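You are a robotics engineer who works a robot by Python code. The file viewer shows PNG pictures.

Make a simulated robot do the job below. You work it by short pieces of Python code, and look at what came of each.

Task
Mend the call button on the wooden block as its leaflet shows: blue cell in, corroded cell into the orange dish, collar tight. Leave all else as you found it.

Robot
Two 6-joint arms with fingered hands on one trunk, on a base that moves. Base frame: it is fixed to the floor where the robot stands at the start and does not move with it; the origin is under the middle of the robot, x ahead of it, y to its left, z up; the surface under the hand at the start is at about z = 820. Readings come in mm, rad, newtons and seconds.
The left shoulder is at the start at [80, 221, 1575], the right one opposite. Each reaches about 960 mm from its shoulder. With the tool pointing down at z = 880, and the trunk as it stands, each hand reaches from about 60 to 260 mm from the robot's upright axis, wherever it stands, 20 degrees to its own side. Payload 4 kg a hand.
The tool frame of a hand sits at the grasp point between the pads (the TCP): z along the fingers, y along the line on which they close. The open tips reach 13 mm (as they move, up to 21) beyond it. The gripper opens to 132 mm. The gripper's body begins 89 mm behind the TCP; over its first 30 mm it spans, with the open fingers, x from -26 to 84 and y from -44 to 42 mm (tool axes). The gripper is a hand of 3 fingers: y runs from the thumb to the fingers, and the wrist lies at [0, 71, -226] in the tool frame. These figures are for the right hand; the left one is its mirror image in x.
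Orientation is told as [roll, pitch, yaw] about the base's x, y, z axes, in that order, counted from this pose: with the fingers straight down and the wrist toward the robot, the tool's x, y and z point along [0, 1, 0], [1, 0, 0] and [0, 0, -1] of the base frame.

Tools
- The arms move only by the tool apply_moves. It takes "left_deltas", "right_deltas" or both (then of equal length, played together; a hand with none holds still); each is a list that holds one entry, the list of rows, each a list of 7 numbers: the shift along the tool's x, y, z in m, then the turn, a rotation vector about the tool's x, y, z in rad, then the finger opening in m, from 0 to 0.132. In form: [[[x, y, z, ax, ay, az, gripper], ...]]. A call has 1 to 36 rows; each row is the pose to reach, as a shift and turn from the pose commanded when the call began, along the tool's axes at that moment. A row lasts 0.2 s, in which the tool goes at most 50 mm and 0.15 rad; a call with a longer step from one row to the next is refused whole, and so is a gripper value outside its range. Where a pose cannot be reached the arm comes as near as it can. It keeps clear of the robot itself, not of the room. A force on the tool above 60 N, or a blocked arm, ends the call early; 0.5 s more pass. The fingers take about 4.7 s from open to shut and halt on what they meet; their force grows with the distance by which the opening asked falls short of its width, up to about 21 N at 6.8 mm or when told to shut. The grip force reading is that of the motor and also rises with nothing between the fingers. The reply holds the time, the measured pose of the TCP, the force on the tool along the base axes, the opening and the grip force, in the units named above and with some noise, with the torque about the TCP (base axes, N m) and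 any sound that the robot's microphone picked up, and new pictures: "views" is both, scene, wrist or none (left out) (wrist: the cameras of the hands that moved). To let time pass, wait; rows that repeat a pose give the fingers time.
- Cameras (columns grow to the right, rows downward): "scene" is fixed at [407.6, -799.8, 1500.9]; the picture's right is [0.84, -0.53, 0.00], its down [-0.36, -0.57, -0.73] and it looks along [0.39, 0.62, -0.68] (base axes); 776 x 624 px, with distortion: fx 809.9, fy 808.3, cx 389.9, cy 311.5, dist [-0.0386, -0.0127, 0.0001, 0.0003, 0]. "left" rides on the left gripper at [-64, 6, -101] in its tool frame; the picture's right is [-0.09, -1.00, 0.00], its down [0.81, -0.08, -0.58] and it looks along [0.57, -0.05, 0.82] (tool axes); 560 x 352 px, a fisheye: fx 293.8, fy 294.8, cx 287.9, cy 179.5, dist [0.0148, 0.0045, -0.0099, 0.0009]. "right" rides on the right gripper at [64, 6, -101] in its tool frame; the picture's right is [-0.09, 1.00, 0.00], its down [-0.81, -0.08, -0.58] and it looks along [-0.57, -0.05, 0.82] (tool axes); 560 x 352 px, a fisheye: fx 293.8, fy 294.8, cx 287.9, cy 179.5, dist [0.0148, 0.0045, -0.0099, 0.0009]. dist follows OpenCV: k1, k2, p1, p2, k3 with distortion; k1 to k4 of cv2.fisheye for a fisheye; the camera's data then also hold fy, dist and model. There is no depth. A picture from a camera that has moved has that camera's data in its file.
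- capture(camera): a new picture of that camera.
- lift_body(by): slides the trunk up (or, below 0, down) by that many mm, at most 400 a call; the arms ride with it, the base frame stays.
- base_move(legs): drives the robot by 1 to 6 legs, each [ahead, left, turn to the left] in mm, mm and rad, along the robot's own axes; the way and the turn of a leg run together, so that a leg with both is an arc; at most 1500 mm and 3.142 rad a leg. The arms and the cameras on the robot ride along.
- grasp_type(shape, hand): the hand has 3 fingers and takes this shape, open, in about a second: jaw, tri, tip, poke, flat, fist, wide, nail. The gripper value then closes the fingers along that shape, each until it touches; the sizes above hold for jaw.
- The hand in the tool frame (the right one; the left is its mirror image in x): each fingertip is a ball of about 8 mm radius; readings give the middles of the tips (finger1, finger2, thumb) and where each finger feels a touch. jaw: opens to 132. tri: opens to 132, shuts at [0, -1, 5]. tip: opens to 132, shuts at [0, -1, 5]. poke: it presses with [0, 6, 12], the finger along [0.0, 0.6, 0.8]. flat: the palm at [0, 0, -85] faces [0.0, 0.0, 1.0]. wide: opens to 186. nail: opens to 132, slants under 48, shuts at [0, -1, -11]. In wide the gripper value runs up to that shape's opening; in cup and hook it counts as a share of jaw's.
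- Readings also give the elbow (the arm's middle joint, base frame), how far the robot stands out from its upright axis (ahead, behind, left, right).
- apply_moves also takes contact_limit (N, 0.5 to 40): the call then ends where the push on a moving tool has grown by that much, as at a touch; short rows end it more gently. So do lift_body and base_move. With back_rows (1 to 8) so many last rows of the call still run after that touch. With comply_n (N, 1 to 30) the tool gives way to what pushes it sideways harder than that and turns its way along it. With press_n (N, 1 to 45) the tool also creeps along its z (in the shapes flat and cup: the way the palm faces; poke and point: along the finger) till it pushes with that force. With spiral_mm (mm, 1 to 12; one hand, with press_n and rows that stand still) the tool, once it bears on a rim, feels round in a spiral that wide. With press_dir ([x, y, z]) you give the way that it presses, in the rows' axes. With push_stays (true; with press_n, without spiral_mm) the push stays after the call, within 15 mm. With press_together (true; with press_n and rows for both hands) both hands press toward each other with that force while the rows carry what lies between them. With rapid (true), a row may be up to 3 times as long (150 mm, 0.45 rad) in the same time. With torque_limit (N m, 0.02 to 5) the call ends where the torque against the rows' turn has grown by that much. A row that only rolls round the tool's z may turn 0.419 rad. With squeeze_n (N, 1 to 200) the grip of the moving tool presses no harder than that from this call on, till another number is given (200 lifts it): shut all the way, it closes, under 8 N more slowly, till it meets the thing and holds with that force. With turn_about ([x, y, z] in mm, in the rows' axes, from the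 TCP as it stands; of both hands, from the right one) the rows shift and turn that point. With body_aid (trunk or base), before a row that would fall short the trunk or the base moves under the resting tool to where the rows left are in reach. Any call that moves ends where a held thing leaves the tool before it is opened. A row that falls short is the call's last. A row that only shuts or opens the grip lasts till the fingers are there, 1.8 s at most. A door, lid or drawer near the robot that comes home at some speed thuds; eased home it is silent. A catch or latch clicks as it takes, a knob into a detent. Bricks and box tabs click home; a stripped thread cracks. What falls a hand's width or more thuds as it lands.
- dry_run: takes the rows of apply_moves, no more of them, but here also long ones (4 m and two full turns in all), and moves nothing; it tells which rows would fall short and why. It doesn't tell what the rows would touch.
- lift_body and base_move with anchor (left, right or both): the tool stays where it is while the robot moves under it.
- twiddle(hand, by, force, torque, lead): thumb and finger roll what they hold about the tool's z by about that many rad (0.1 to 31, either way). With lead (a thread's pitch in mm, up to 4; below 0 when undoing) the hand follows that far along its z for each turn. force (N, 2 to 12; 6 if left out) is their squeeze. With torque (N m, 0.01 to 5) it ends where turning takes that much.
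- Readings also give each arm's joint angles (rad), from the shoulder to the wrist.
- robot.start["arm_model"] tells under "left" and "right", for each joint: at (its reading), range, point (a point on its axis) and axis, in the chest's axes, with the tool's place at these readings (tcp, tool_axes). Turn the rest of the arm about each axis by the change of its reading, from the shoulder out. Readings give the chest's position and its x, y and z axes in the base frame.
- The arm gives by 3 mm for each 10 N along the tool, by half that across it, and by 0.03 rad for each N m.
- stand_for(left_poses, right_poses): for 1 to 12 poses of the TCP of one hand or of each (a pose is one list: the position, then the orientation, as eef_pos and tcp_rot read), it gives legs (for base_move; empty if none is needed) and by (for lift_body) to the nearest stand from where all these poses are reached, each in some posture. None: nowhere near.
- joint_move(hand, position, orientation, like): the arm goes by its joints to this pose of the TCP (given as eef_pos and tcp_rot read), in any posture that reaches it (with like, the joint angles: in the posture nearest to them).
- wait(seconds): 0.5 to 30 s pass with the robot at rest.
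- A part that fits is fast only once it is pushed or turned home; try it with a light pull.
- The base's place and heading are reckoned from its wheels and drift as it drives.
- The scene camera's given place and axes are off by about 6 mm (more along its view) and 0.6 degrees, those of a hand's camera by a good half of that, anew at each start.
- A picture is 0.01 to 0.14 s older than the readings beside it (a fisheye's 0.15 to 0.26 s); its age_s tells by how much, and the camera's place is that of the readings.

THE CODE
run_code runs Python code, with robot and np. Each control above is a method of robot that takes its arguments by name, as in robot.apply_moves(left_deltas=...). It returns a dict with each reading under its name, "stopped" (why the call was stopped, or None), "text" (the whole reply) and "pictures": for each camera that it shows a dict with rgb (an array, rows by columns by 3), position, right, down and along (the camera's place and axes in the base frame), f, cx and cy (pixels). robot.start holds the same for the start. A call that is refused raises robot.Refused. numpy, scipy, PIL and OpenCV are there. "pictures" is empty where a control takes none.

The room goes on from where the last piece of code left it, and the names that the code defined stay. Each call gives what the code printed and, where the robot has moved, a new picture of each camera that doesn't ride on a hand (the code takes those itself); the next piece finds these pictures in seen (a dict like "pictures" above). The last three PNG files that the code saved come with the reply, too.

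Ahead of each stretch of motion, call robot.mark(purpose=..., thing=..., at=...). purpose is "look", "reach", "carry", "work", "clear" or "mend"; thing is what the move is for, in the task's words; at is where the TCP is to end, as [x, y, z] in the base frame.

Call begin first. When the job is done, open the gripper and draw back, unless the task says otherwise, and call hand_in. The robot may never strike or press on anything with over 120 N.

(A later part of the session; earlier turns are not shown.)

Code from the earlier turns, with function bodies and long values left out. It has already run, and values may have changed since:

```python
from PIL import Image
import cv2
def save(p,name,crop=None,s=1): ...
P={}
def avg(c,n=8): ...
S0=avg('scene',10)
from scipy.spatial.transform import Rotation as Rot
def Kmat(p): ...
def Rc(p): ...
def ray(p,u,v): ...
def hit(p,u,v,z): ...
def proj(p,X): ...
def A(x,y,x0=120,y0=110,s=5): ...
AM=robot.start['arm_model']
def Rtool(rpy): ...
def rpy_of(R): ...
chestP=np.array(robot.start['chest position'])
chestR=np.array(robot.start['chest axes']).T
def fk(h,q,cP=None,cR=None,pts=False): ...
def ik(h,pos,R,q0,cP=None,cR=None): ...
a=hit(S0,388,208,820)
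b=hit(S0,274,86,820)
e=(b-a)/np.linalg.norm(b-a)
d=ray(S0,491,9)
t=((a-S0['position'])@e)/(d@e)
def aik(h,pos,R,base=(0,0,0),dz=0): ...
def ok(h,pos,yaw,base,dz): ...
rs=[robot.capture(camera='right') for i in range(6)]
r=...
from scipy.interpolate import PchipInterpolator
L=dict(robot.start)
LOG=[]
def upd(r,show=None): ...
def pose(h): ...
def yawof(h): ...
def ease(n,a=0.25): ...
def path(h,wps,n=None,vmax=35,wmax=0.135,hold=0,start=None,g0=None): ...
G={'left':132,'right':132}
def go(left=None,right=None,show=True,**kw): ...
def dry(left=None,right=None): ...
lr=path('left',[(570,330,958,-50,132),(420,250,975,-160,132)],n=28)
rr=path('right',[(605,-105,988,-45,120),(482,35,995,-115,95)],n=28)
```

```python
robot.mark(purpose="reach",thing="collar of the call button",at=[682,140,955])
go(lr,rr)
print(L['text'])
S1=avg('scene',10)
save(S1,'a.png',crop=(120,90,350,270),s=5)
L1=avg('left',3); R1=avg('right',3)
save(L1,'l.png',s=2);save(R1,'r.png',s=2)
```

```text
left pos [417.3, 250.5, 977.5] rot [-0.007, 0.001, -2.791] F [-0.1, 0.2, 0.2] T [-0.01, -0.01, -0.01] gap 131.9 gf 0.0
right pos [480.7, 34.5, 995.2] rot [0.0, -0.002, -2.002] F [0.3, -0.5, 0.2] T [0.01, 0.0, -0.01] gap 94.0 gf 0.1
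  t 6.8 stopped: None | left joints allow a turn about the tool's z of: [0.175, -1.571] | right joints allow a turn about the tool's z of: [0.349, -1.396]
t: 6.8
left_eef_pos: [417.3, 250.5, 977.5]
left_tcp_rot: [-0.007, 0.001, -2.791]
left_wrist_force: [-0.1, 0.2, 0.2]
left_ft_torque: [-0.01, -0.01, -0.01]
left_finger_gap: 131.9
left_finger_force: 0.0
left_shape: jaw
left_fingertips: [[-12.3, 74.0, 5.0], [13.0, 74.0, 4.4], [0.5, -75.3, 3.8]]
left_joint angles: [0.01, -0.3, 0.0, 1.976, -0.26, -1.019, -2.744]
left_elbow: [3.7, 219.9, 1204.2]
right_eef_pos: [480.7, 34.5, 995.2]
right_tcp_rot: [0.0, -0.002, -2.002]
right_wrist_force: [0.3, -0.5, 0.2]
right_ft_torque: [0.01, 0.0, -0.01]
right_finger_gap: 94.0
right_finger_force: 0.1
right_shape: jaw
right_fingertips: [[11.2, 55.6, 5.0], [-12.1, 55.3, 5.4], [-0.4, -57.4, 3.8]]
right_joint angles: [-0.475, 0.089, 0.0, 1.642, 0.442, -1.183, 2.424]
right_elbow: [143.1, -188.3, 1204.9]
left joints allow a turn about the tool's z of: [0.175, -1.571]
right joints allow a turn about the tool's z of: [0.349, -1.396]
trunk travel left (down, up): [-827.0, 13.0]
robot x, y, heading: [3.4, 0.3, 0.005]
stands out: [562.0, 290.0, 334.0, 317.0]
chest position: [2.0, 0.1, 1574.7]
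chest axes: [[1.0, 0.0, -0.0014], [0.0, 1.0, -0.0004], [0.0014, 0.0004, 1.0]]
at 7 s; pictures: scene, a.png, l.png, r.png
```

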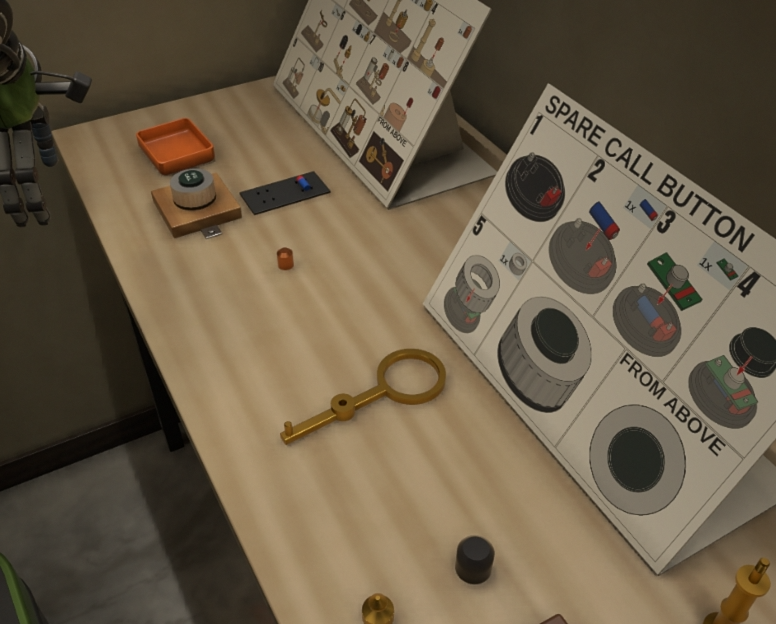

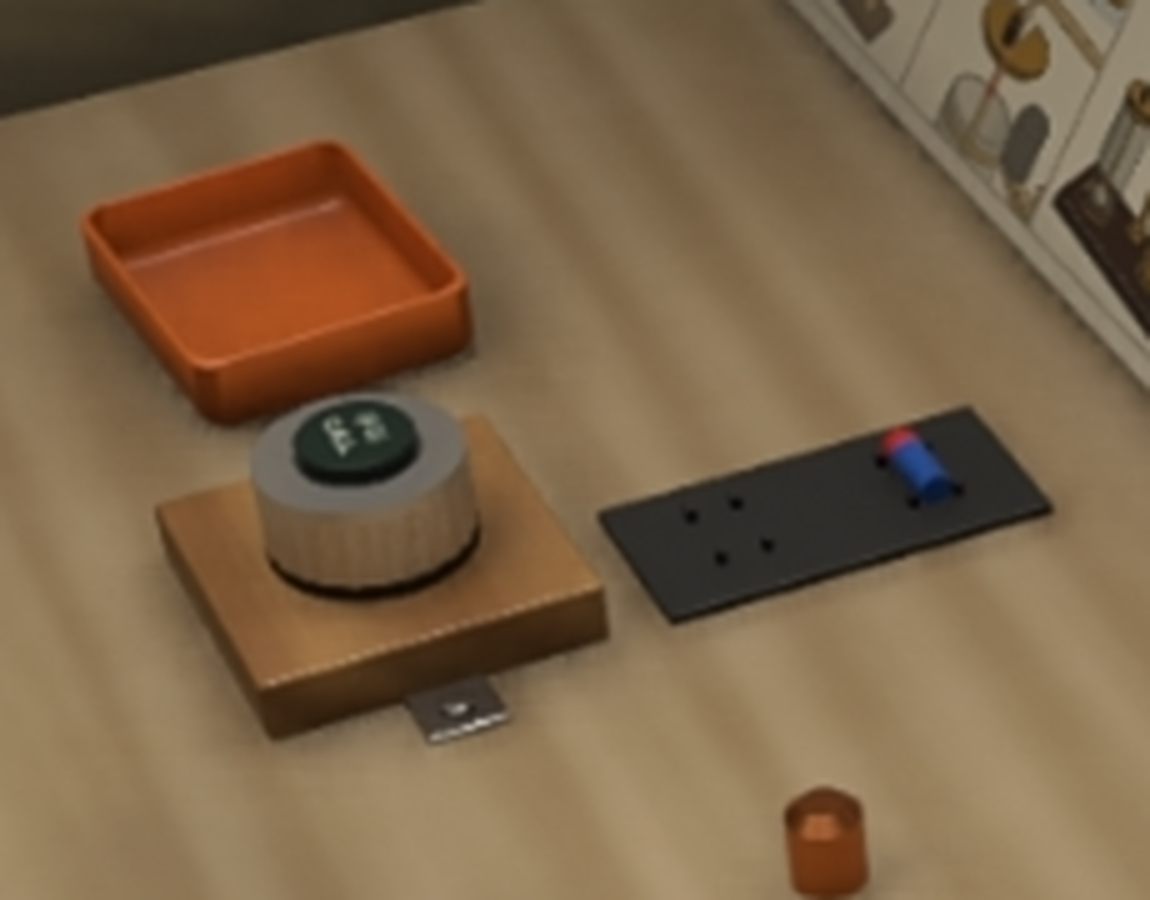

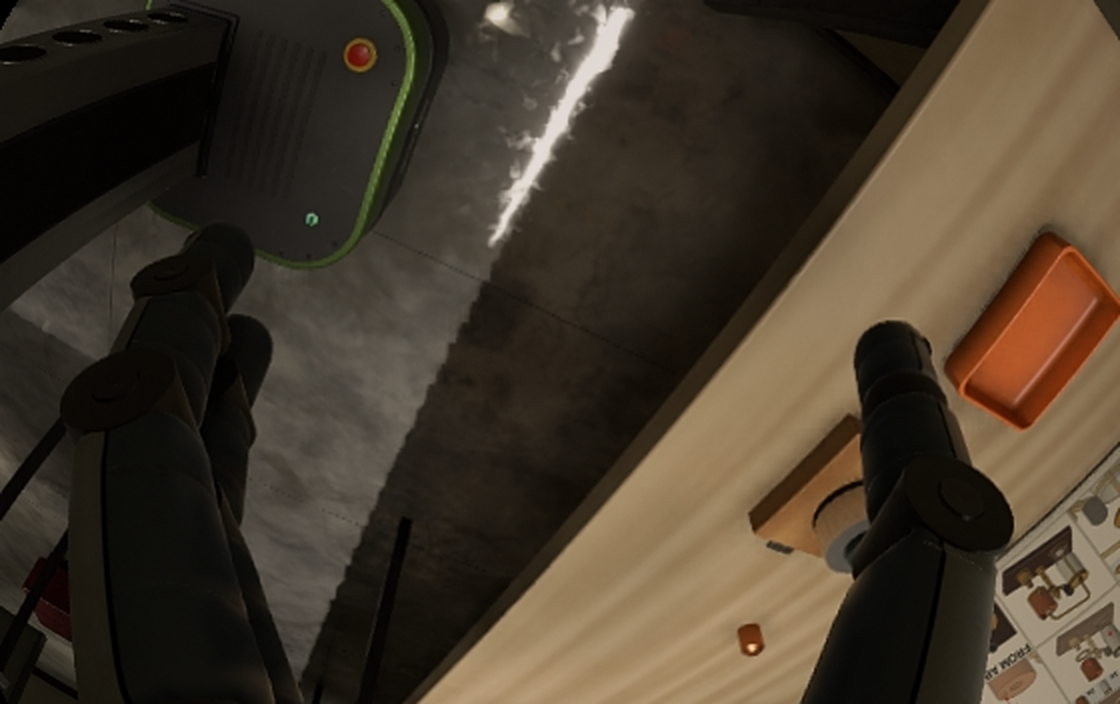

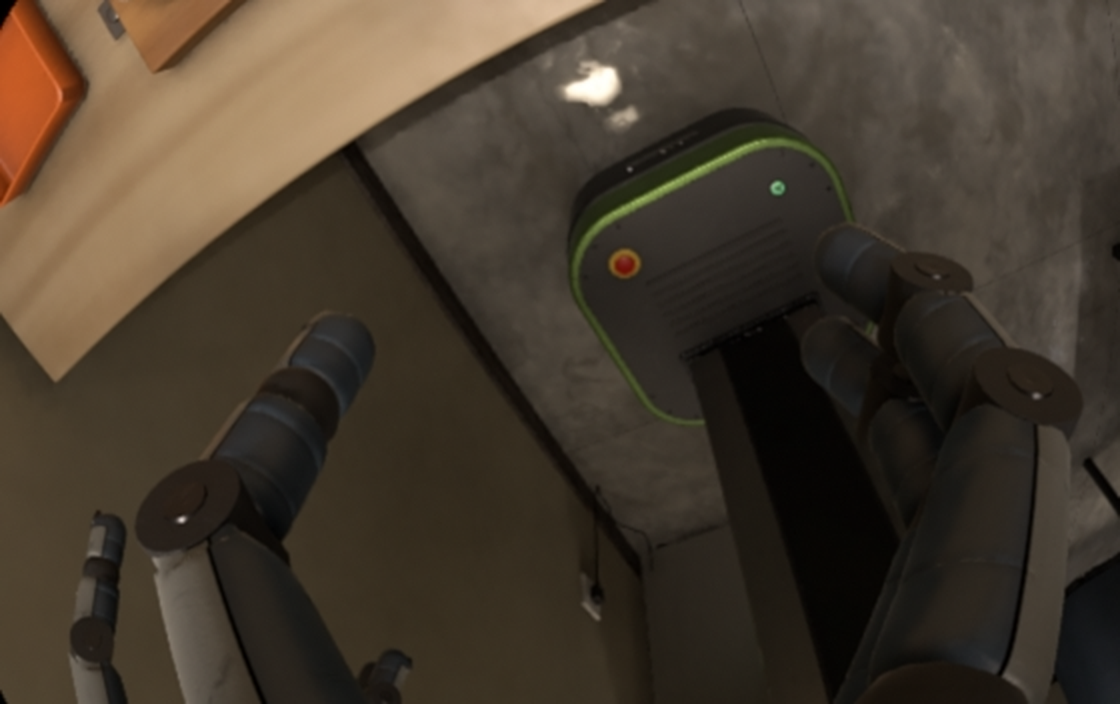

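```python
r=upd(robot.base_move(legs=[[200,100,0]]),'left right')
R2=avg('right',4);L2=avg('left',4)
r=upd(robot.lift_body(by=-42),'left right')
print(r['text'])
R3=avg('right',4);L3=avg('left',4)
save(R2,'r2.png',s=2);save(L3,'l.png',s=2);save(R3,'r.png',s=2)
```

```text
left pos [620.4, 346.4, 978.1] rot [-0.001, -0.001, -2.796] F [0.2, 0.2, 0.6] T [0.02, -0.03, 0.02] gap 131.9 gf 0.1
right pos [682.3, 130.7, 996.9] rot [0.0, 0.0, -2.009] F [0.0, -0.3, 0.1] T [0.0, -0.01, 0.0] gap 94.0 gf 0.0
  t 9.5 stopped: None | 
left pos [621.4, 345.9, 934.7] rot [-0.001, -0.001, -2.796] F [-0.2, -0.3, -0.2] T [0.02, 0.0, 0.02] gap 131.9 gf 0.0
right pos [682.4, 130.1, 954.6] rot [0.0, 0.0, -2.009] F [0.7, -0.8, -0.5] T [0.03, -0.02, 0.0] gap 94.0 gf 0.0
  t 10.8 stopped: None | 
t: 10.8
left_eef_pos: [621.4, 345.9, 934.7]
left_tcp_rot: [-0.001, -0.001, -2.796]
left_wrist_force: [-0.2, -0.3, -0.2]
left_ft_torque: [0.02, 0.0, 0.02]
left_finger_gap: 131.9
left_finger_force: 0.0
left_shape: jaw
left_fingertips: [[-12.3, 74.0, 5.0], [13.0, 74.0, 4.4], [0.5, -75.3, 3.8]]
left_joint angles: [0.014, -0.302, 0.0, 1.979, -0.253, -1.021, -2.747]
left_elbow: [208.3, 317.7, 1162.2]
right_eef_pos: [682.4, 130.1, 954.6]
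right_tcp_rot: [0.0, 0.0, -2.009]
right_wrist_force: [0.7, -0.8, -0.5]
right_ft_torque: [0.03, -0.02, 0.0]
right_finger_gap: 94.0
right_finger_force: 0.0
right_shape: jaw
right_fingertips: [[11.2, 55.6, 5.0], [-12.1, 55.3, 5.4], [-0.4, -57.4, 3.8]]
right_joint angles: [-0.476, 0.086, 0.0, 1.648, 0.44, -1.185, 2.426]
right_elbow: [345.8, -91.1, 1164.2]
trunk travel left (down, up): [-785.0, 55.0]
robot x, y, heading: [200.6, 97.7, -0.003]
stands out: [561.0, 290.0, 334.0, 317.0]
chest position: [205.7, 98.6, 1533.0]
chest axes: [[1.0, -0.0042, -0.0012], [0.0042, 1.0, -0.0004], [0.0012, 0.0004, 1.0]]
at 11 s; pictures: scene, r2.png, l.png, r.png
```

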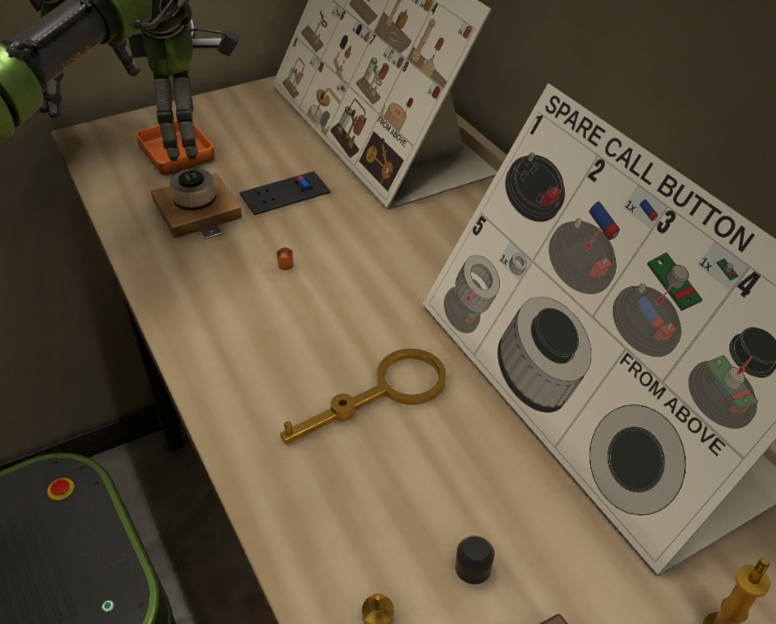

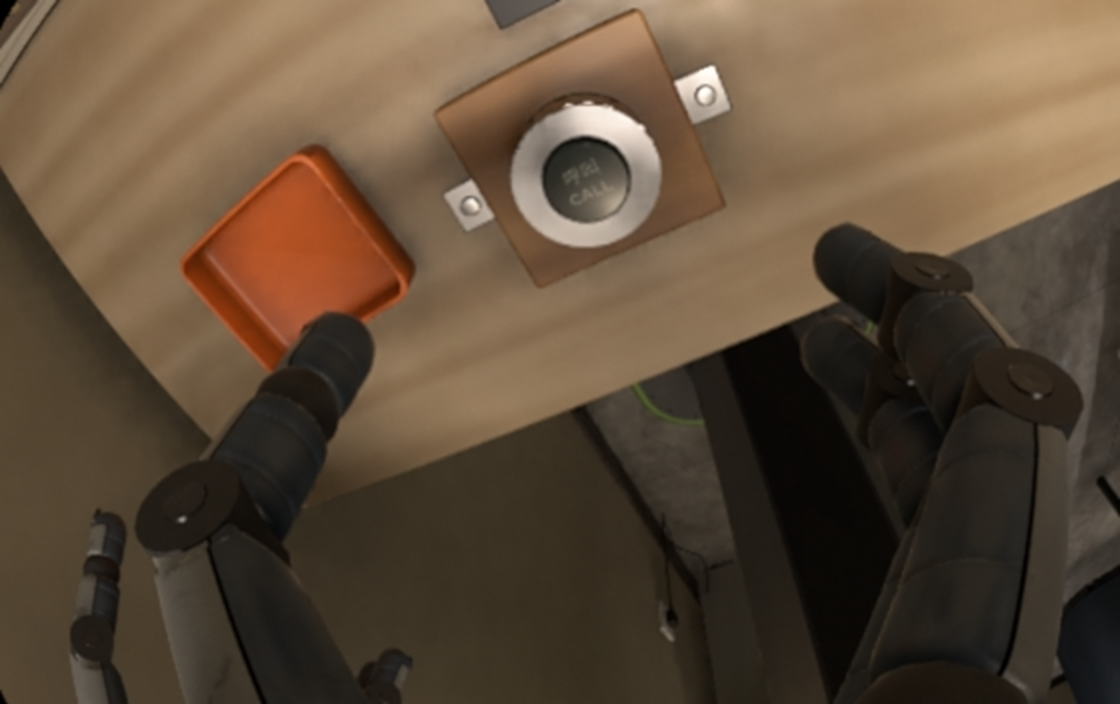

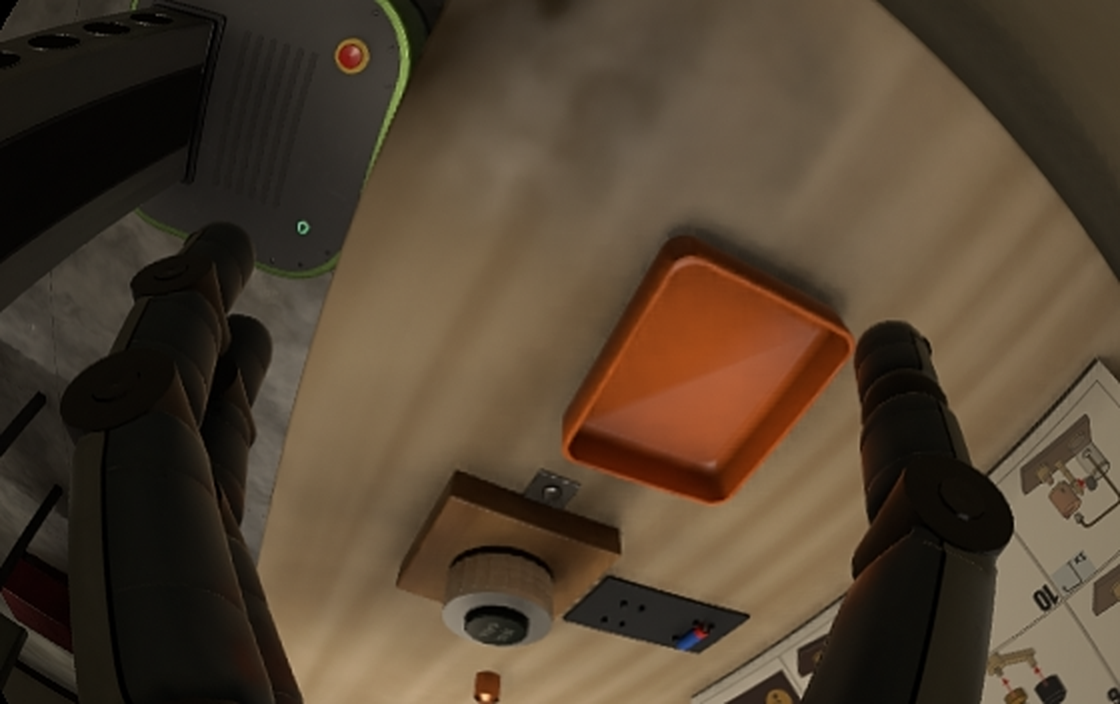

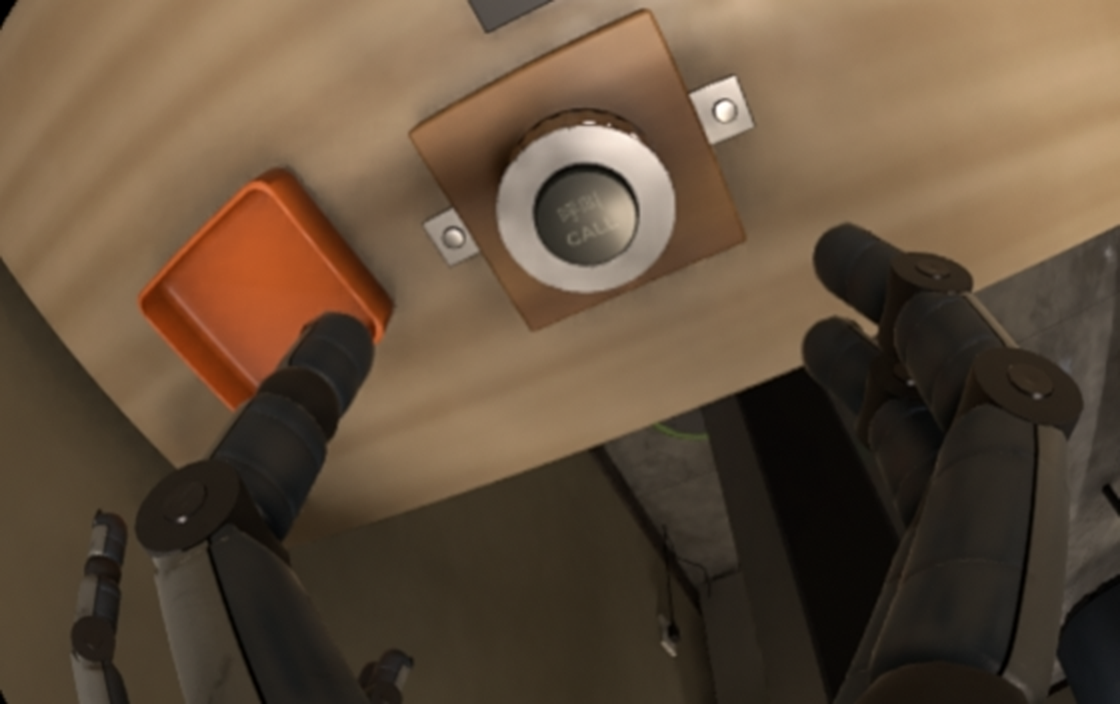

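```python
from PIL import ImageDraw
def tri(obs):
    Am=np.zeros((3,3));b=np.zeros(3)
    for p,u,v in obs:
        d=ray(p,u,v);M=np.eye(3)-np.outer(d,d);Am+=M;b+=M@p['position']
    X=np.linalg.solve(Am,b)
    return X,[np.round(proj(p,X)[0]-[u,v],1) for p,u,v in obs]
def H2(x,y): return ((x+.5)/2-.5,(y+.5)/2-.5)
for n,a,b,c in [('FL(-x,+y)',(541,287),(533,331),(457,498)),('BL(+x,+y)',(436,114),(411,134),(621,554)),('FR(-x,-y)',(725,206),(746,239),(397,584)),('screw+y',(470,205),(452,237),(552,492))]:
    print(n,tri([(R2,*H2(*a)),(R3,*H2(*b)),(L3,*H2(*c))]),tri([(R2,*H2(*a)),(R3,*H2(*b))])[0])
def rect(p,c,z,half=50,s=10,grid=10,gain=1.0,gamma=1.0,circles=(),marks=()):
    n=int(2*half*s); a=(np.arange(n)+.5)/s-half
    X=np.stack([c[0]-a[:,None]+0*a[None,:],c[1]-a[None,:]+0*a[:,None],np.full((n,n),float(z))],-1)
    uv=proj(p,X.reshape(-1,3)).reshape(n,n,2).astype(np.float32)
    im=cv2.remap(p['rgb'],uv[...,0],uv[...,1],cv2.INTER_CUBIC)
    im=(np.clip((im/255.)**gamma*gain,0,1)*255).astype(np.uint8)
    im=Image.fromarray(im);d=ImageDraw.Draw(im,'RGBA')
    T=lambda x,y:((c[1]-y+half)*s,(c[0]-x+half)*s)
    if grid:
        for x in np.arange(np.ceil((c[0]-half)/grid)*grid,c[0]+half,grid):
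            v=T(x,0)[1];d.line([(0,v),(n,v)],fill=(0,255,255,50));d.text((2,v),'x%d'%x,fill=(255,255,0))
        for y in np.arange(np.ceil((c[1]-half)/grid)*grid,c[1]+half,grid):
            u=T(0,y)[0];d.line([(u,0),(u,n)],fill=(0,255,255,50));d.text((u+2,2),'y%d'%y,fill=(255,255,0))
    for x,y,r in circles:
        u,v=T(x,y);d.ellipse([u-r*s,v-r*s,u+r*s,v+r*s],outline=(255,0,0,200))
    for x,y in marks:
        u,v=T(x,y);d.line([(u-6,v),(u+6,v)],fill=(255,0,255));d.line([(u,v-6),(u,v+6)],fill=(255,0,255))
    return im
def side(ims,name):
    W=sum(i.width for i in ims);Hh=max(i.height for i in ims);o=Image.new('RGB',(W,Hh));x=0
    for i in ims:o.paste(i,(x,0));x+=i.width
    o.save(name)
def zoom(p,X,half=50,s=8,gamma=1.0,gain=1.0,pts=None):
    u,v=proj(p,X)[0] if len(X)==3 else X; x0,y0=int(round(u-half)),int(round(v-half))
    im=Image.fromarray((np.clip((p['rgb']/255.)**gamma*gain,0,1)*255).astype(np.uint8)).crop((x0,y0,x0+2*half,y0+2*half)).resize((2*half*s,2*half*s),Image.BICUBIC)
    d=ImageDraw.Draw(im); d.text((2,2),'x0 %d y0 %d s %d'%(x0,y0,s),fill=(255,255,0))
    if pts is not None:
        for a,b in proj(p,pts):
            a=(a-x0+.5)*s;b=(b-y0+.5)*s;d.ellipse([a-1,b-1,a+1,b+1],fill=(0,255,255))
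    return im
def circ(x,y,z,r,n=36): 
    t=np.arange(n)*2*np.pi/n; return np.c_[x+r*np.cos(t),y+r*np.sin(t),np.full(n,z)]
side([rect(R2,(684,138),870,60,6),rect(R3,(684,138),870,60,6)],'a.png')
side([rect(L3,(684,138),870,60,6),zoom(L3,(684,138,855),45,8)],'b.png')
```

```text
FL(-x,+y) (array([632.272, 180.616, 845.374]), [array([-1.4, -0.1]), array([ 1.1, -0.2]), array([-0.5,  0.1])]) [634.717 178.438 851.207]
BL(+x,+y) (array([727.756, 174.414, 844.891]), [array([-0.8, -0.1]), array([ 0.2, -0.2]), array([-0.6, -0. ])]) [728.055 170.24  856.996]
FR(-x,-y) (array([624.36 ,  84.466, 843.869]), [array([-0.1,  0.8]), array([2.1, 0.9]), array([ 1.6, -0.5])]) [619.549  84.167 831.778]
screw+y (array([680.731, 190.947, 829.96 ]), [array([-0.5,  0.3]), array([1.6, 0.3]), array([ 1., -0.])]) [684.435 185.904 843.735]
at 11 s; pictures: a.png, b.png
```

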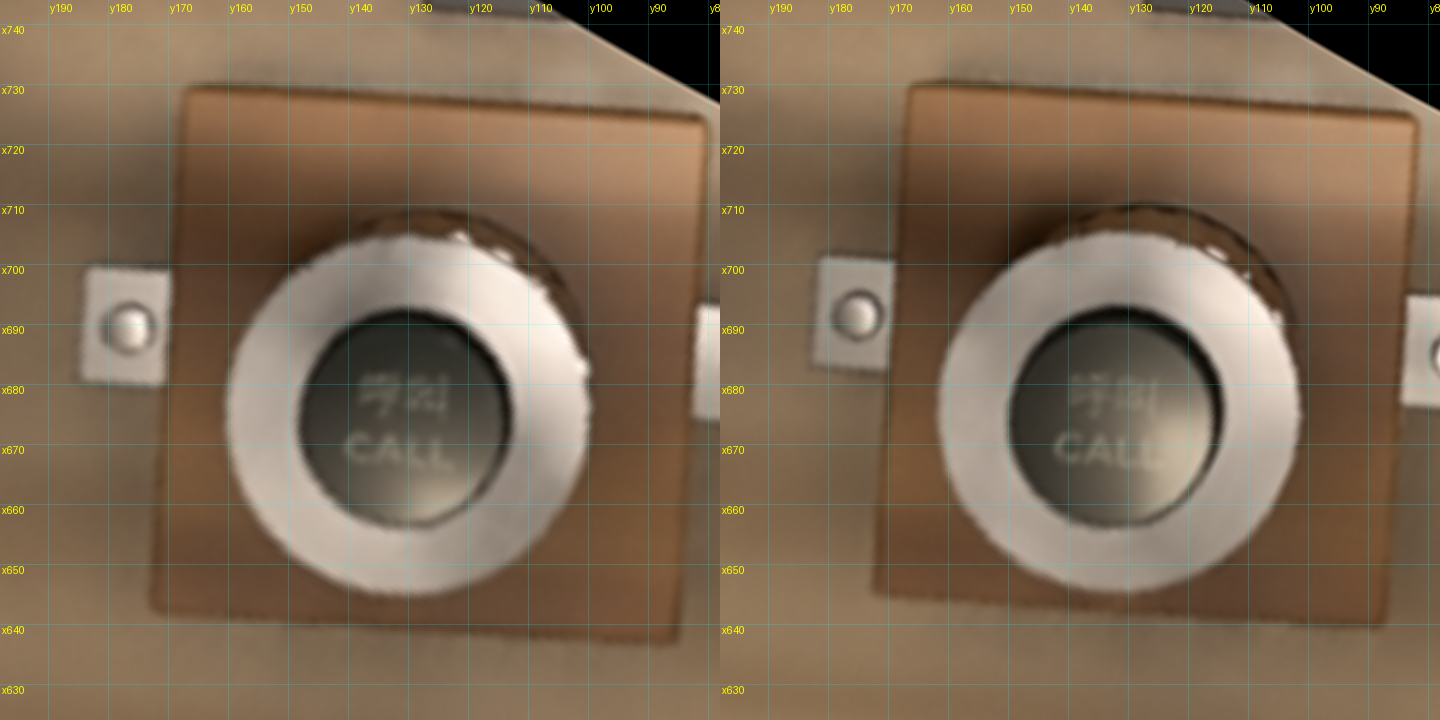

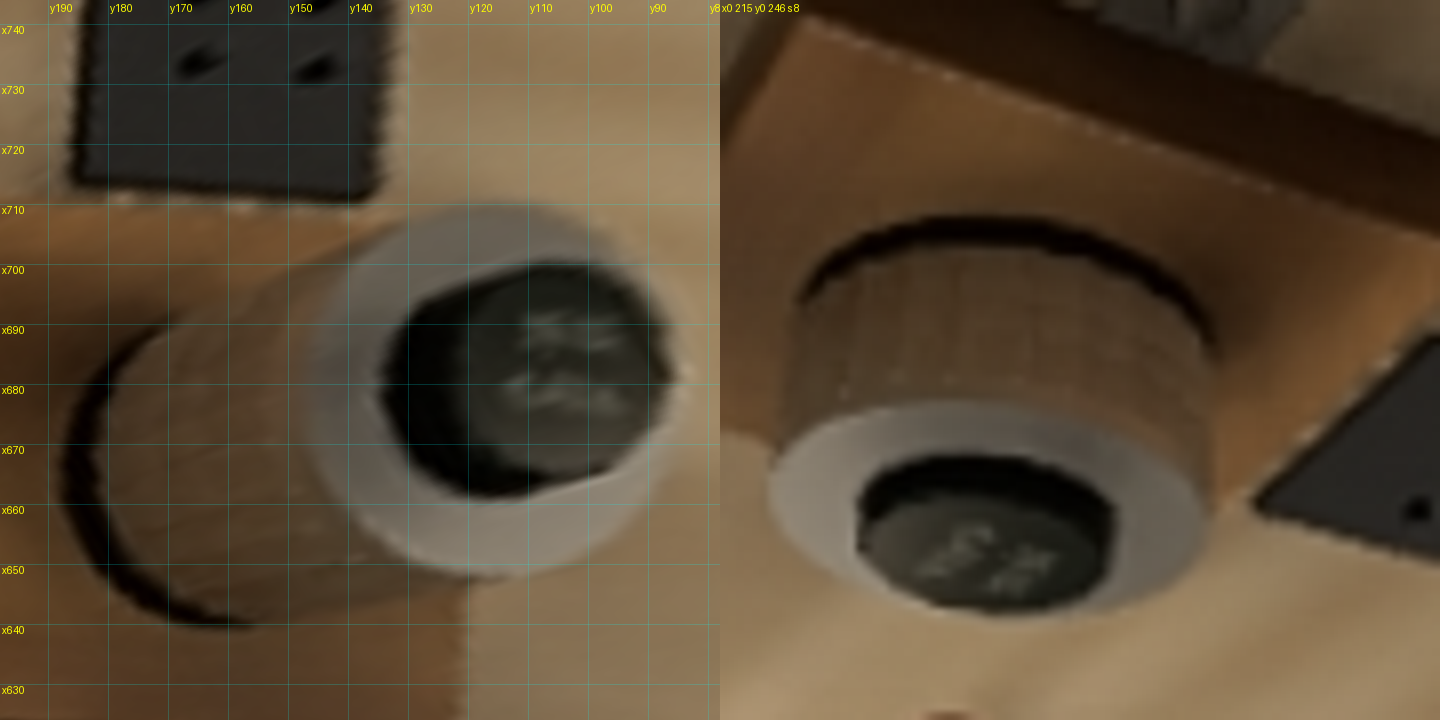

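```python
def toolcam(h,p):
    s=1 if h=='right' else -1
    pos,R=pose(h)
    q=dict(p); q['position']=R.T@(p['position']-pos)
    for k in('right','down','along'): q[k]=R.T@p[k]
    return q
def ballpts(p,c,r=8,n=40):
    d=np.array(c)-p['position'];D=np.linalg.norm(d);d/=D;a=np.cross(d,[0,0,1.]);a/=np.linalg.norm(a);b=np.cross(d,a)
    t=np.arange(n)*2*np.pi/n; return np.array(c)+r*(np.outer(np.cos(t),a)+np.outer(np.sin(t),b))
for h,p in(('right',R3),('left',L3)):
    q=toolcam(h,p); print(h,q['position'],q['right'],q['down'],q['along'])
    tips=np.array(L[h+'_fingertips']); pts=np.vstack([ballpts(q,c) for c in tips])
    side([zoom(q,c,30,8,gamma=.6,pts=pts) for c in tips],h+'.png')
S2=avg('scene',6)
pos,R=pose('right'); tips=pos+np.array(L['right_fingertips'])@R.T
pos,R=pose('left'); tips=np.vstack([tips,pos+np.array(L['left_fingertips'])@R.T])
zoom(S2,(150,130),80,7,gamma=.7,pts=np.vstack([ballpts(S2,c) for c in tips]+[circ(677,130,875,29.5)])).save('s.png')
```

```text
right [  63.894    4.847 -100.8  ] [-0.092  0.996 -0.001] [-0.814 -0.076 -0.576] [-0.573 -0.052  0.818]
left [ -64.878    6.435 -103.229] [-0.092 -0.996 -0.001] [ 0.814 -0.075 -0.575] [ 0.573 -0.054  0.818]
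at 11 s; pictures: right.png, left.png, s.png
```

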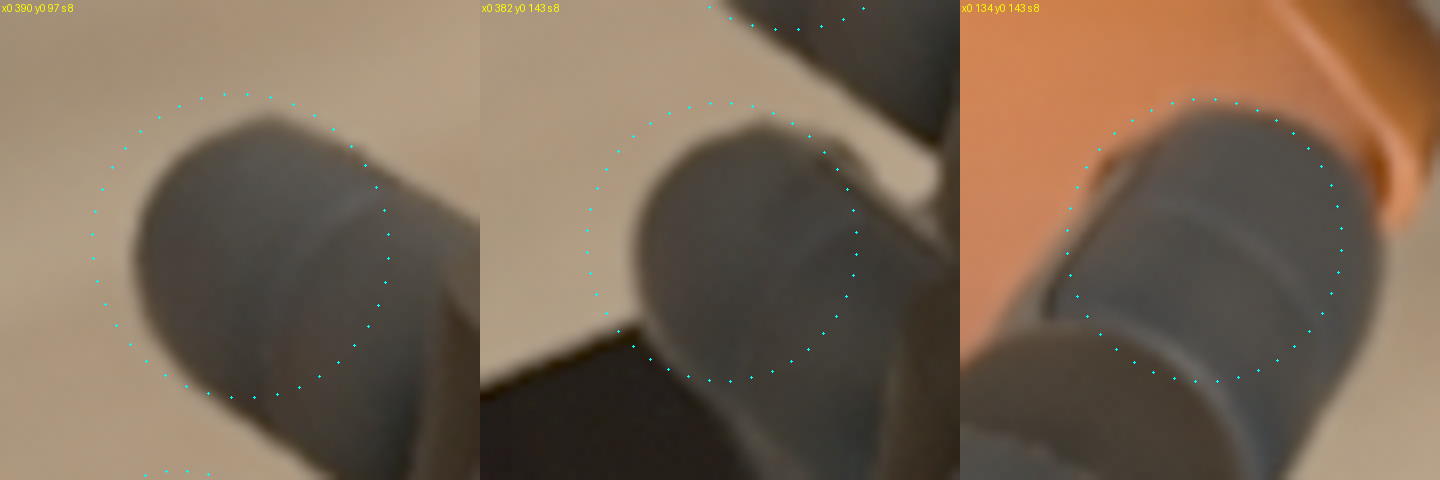

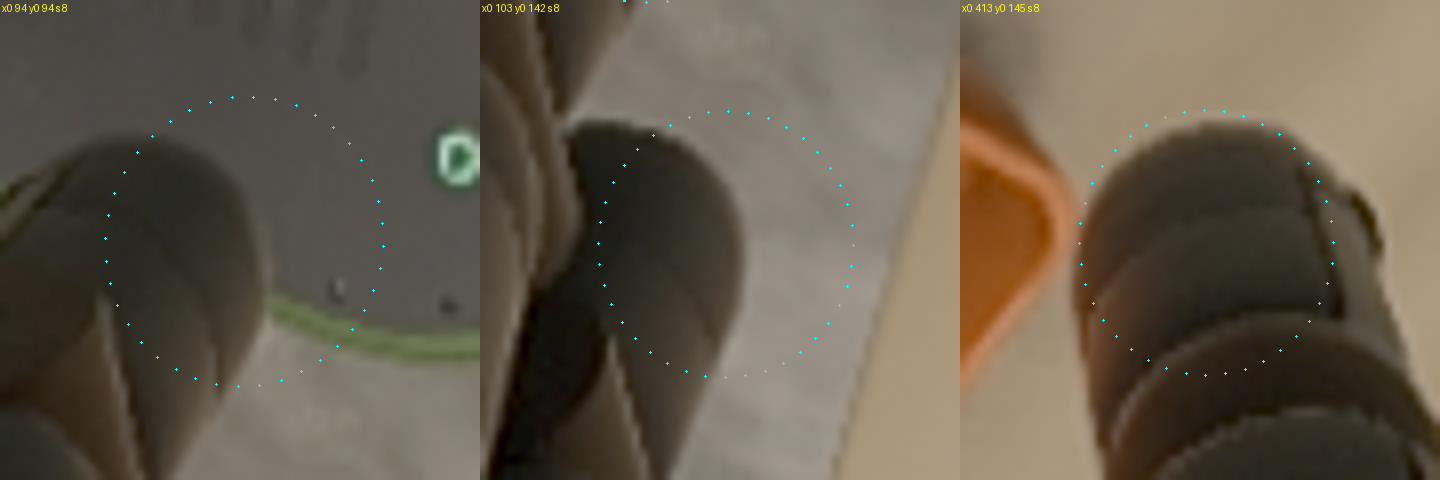

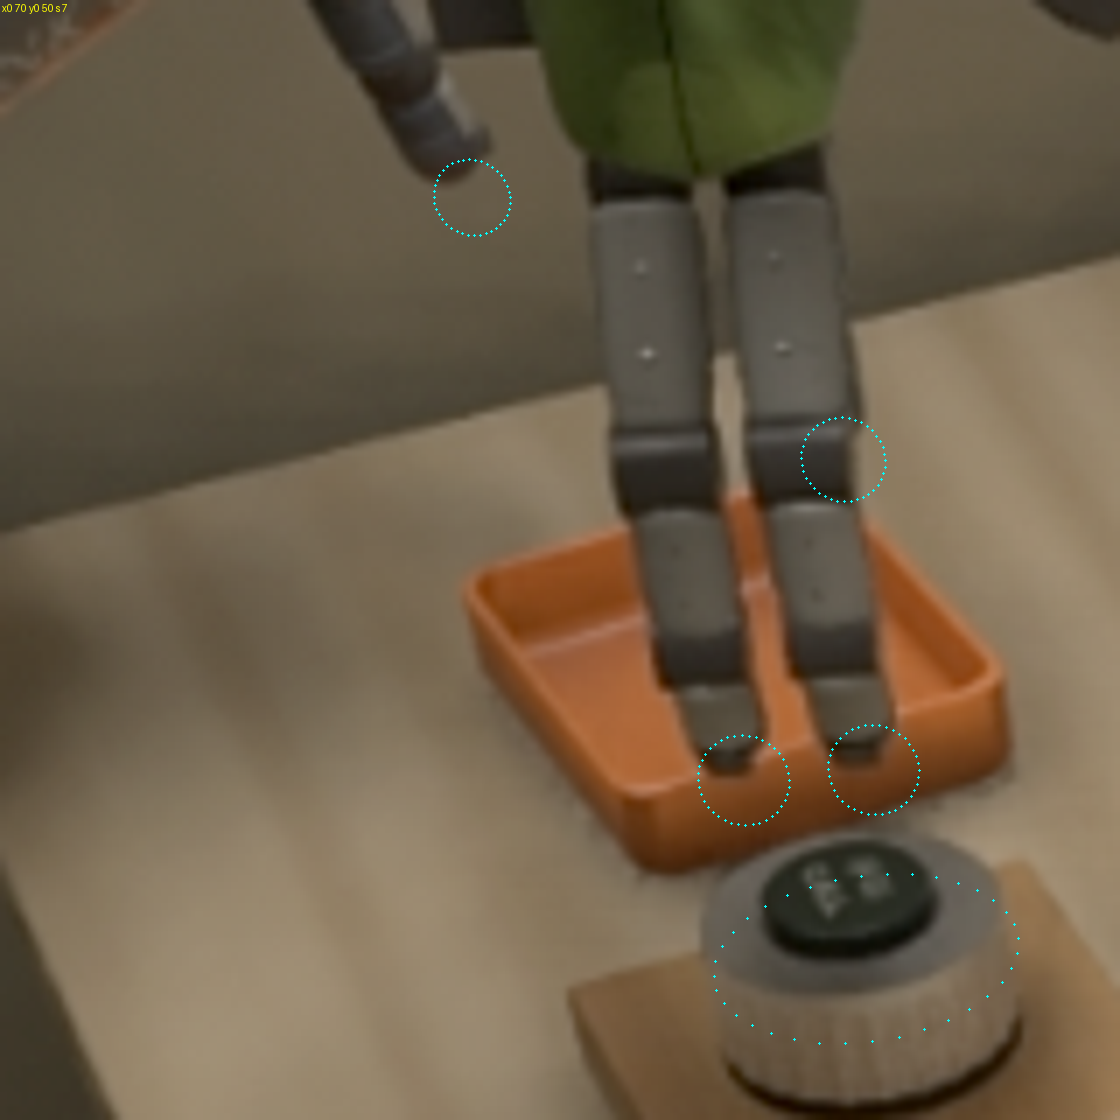

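```python
VIEWS={'right':[R2,R3],'left':[L2,L3]}
def look(h,n=3):
    p=avg(h,n); p['eef']=np.array(L[h+'_eef_pos']); p['rot']=np.array(L[h+'_tcp_rot']); p['tips']=np.array(L[h+'_fingertips']); p['t']=L['t']; p['q']=L[h+'_joint angles']; VIEWS[h].append(p); return p
robot.mark(purpose="reach",thing="collar",at=[678.5,132.8,864])
go(right=path('right',[(678.5,132.8,895,-118,80)],n=6))
R4=look('right')
q=toolcam('right',R4);print(q['position'])
save(R4,'r.png',s=2)
side([rect(R4,(680,132),873,60,6),rect(R4,(680,132),841,60,6)],'a.png')
```

```text
right pos [679.3, 133.0, 894.7] rot [-0.004, -0.003, -2.055] F [0.5, -0.3, 0.5] T [0.0, 0.03, -0.02] gap 81.2 gf 0.1
  t 12.5 stopped: None | right joints allow a turn about the tool's z of: [0.349, -1.92]
[  63.396    5.388 -101.439]
at 13 s; pictures: scene, r.png, a.png
```

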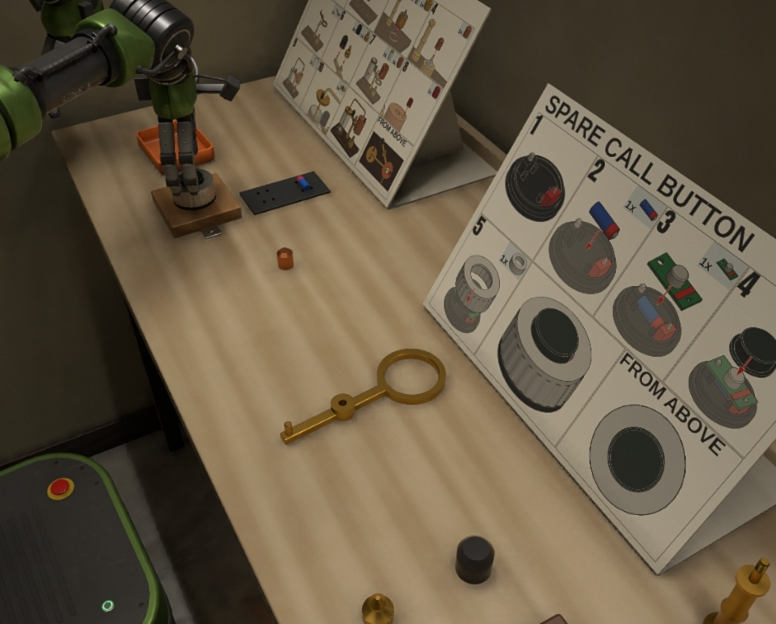

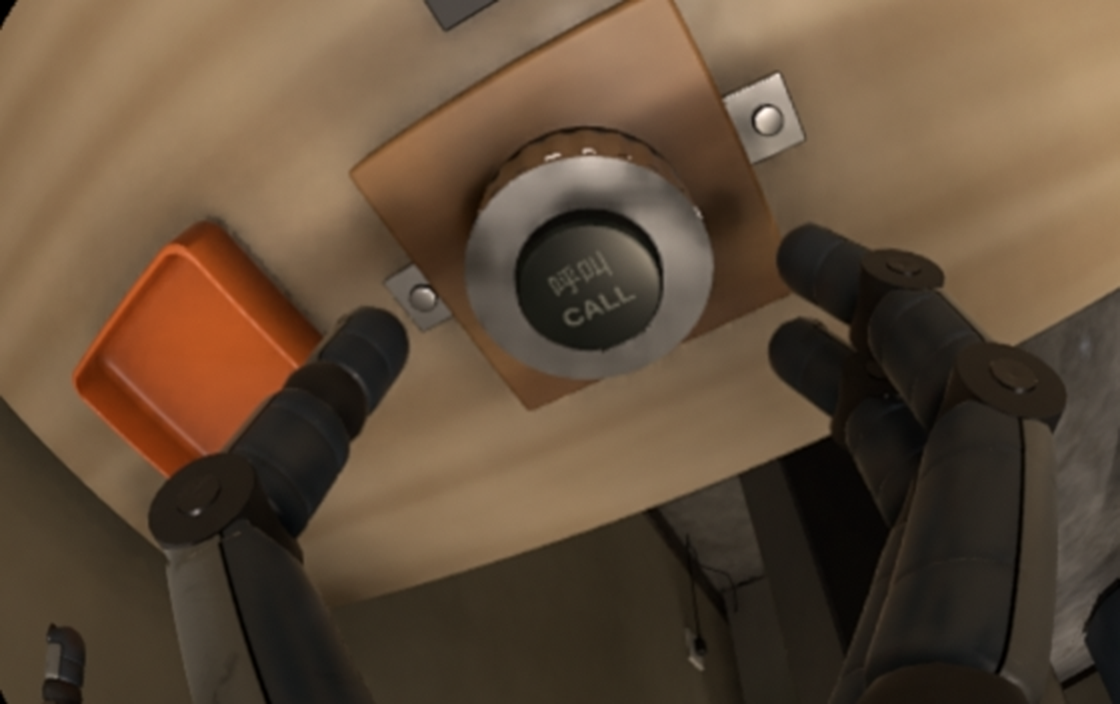

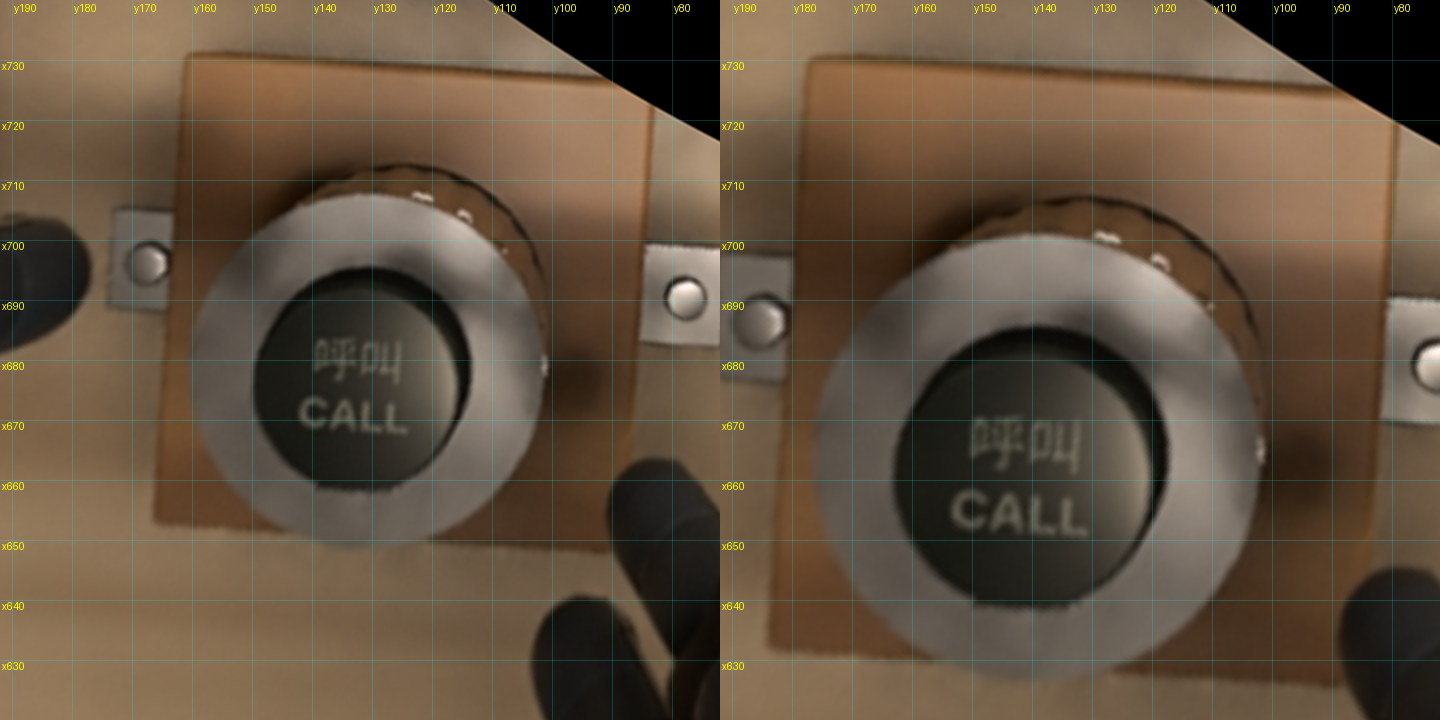

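```python
def rel(h,d=(0,0,0),dyaw=0,g=None,n=None,hold=0,**kw):
    p,R=pose(h); y=yawof(h)
    if h=='left' and y>150:y-=360
    if h=='right' and y<-150:y+=360
    return path(h,[(*(p+np.array(d)),y+dyaw,G[h] if g is None else g)],n=n,hold=hold,start=(p,Rtool([0,0,np.radians(y)])),**kw)
def with_grip(rows,g,n=1): return rows+[rows[-1][:6]+[g/1000]]*n
def grip(g,n=1): return [[0,0,0,0,0,0,g/1000]]*n
rows=rel('right',(0.3,0.2,-32.5),g=72,n=6)
go(right=with_grip(rows,50,3))
print(L['text'])
R5=look('right');L5=look('left')
save(R5,'r.png',s=2)
zoom(L5,(680,133,865),50,8,gamma=.7).save('l.png')
```

```text
right pos [678.8, 132.1, 860.9] rot [-0.004, -0.003, -2.055] F [0.6, 0.8, -0.5] T [0.03, -0.06, -0.01] gap 52.1 gf 7.9
  t 16.0 stopped: None | left_mean force: [-0.09, 0.34, -0.14] | right_mean force: [0.29, 0.98, -0.07] | right_touch: [[8.7, 28.4, 4.9], [-9.1, 28.8, 4.4], [0.1, -28.1, 3.5]] | right joints allow a turn about the tool's z of: [0.349, -5.585]
t: 16.0
left_eef_pos: [620.9, 346.5, 934.6]
left_tcp_rot: [-0.002, -0.002, -2.798]
left_wrist_force: [-0.4, 0.2, -1.2]
left_mean force: [-0.09, 0.34, -0.14]
left_ft_torque: [0.0, 0.0, 0.02]
left_finger_gap: 131.9
left_finger_force: 0.1
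left_shape: jaw
left_fingertips: [[-12.3, 74.0, 5.0], [13.0, 74.0, 4.4], [0.5, -75.3, 3.8]]
left_joint angles: [0.012, -0.3, 0.0, 1.979, -0.253, -1.023, -2.747]
left_elbow: [208.3, 317.7, 1162.2]
right_eef_pos: [678.8, 132.1, 860.9]
right_tcp_rot: [-0.004, -0.003, -2.055]
right_wrist_force: [0.6, 0.8, -0.5]
right_mean force: [0.29, 0.98, -0.07]
right_ft_torque: [0.03, -0.06, -0.01]
right_finger_gap: 52.1
right_finger_force: 7.9
right_shape: jaw
right_fingertips: [[12.2, 33.9, 4.8], [-11.4, 34.1, 5.4], [-0.5, -34.6, 4.3]]
right_touch: [[8.7, 28.4, 4.9], [-9.1, 28.8, 4.4], [0.1, -28.1, 3.5]]
right_joint angles: [-0.49, 0.101, 0.0, 1.36, 0.476, -0.916, 2.354]
right_elbow: [349.3, -87.2, 1158.7]
right joints allow a turn about the tool's z of: [0.349, -5.585]
trunk travel left (down, up): [-785.0, 55.0]
robot x, y, heading: [200.6, 97.7, -0.003]
stands out: [557.0, 290.0, 334.0, 317.0]
chest position: [206.2, 98.8, 1533.0]
chest axes: [[1.0, -0.0042, -0.0015], [0.0042, 1.0, -0.0005], [0.0015, 0.0005, 1.0]]
at 16 s; pictures: scene, r.png, l.png
```

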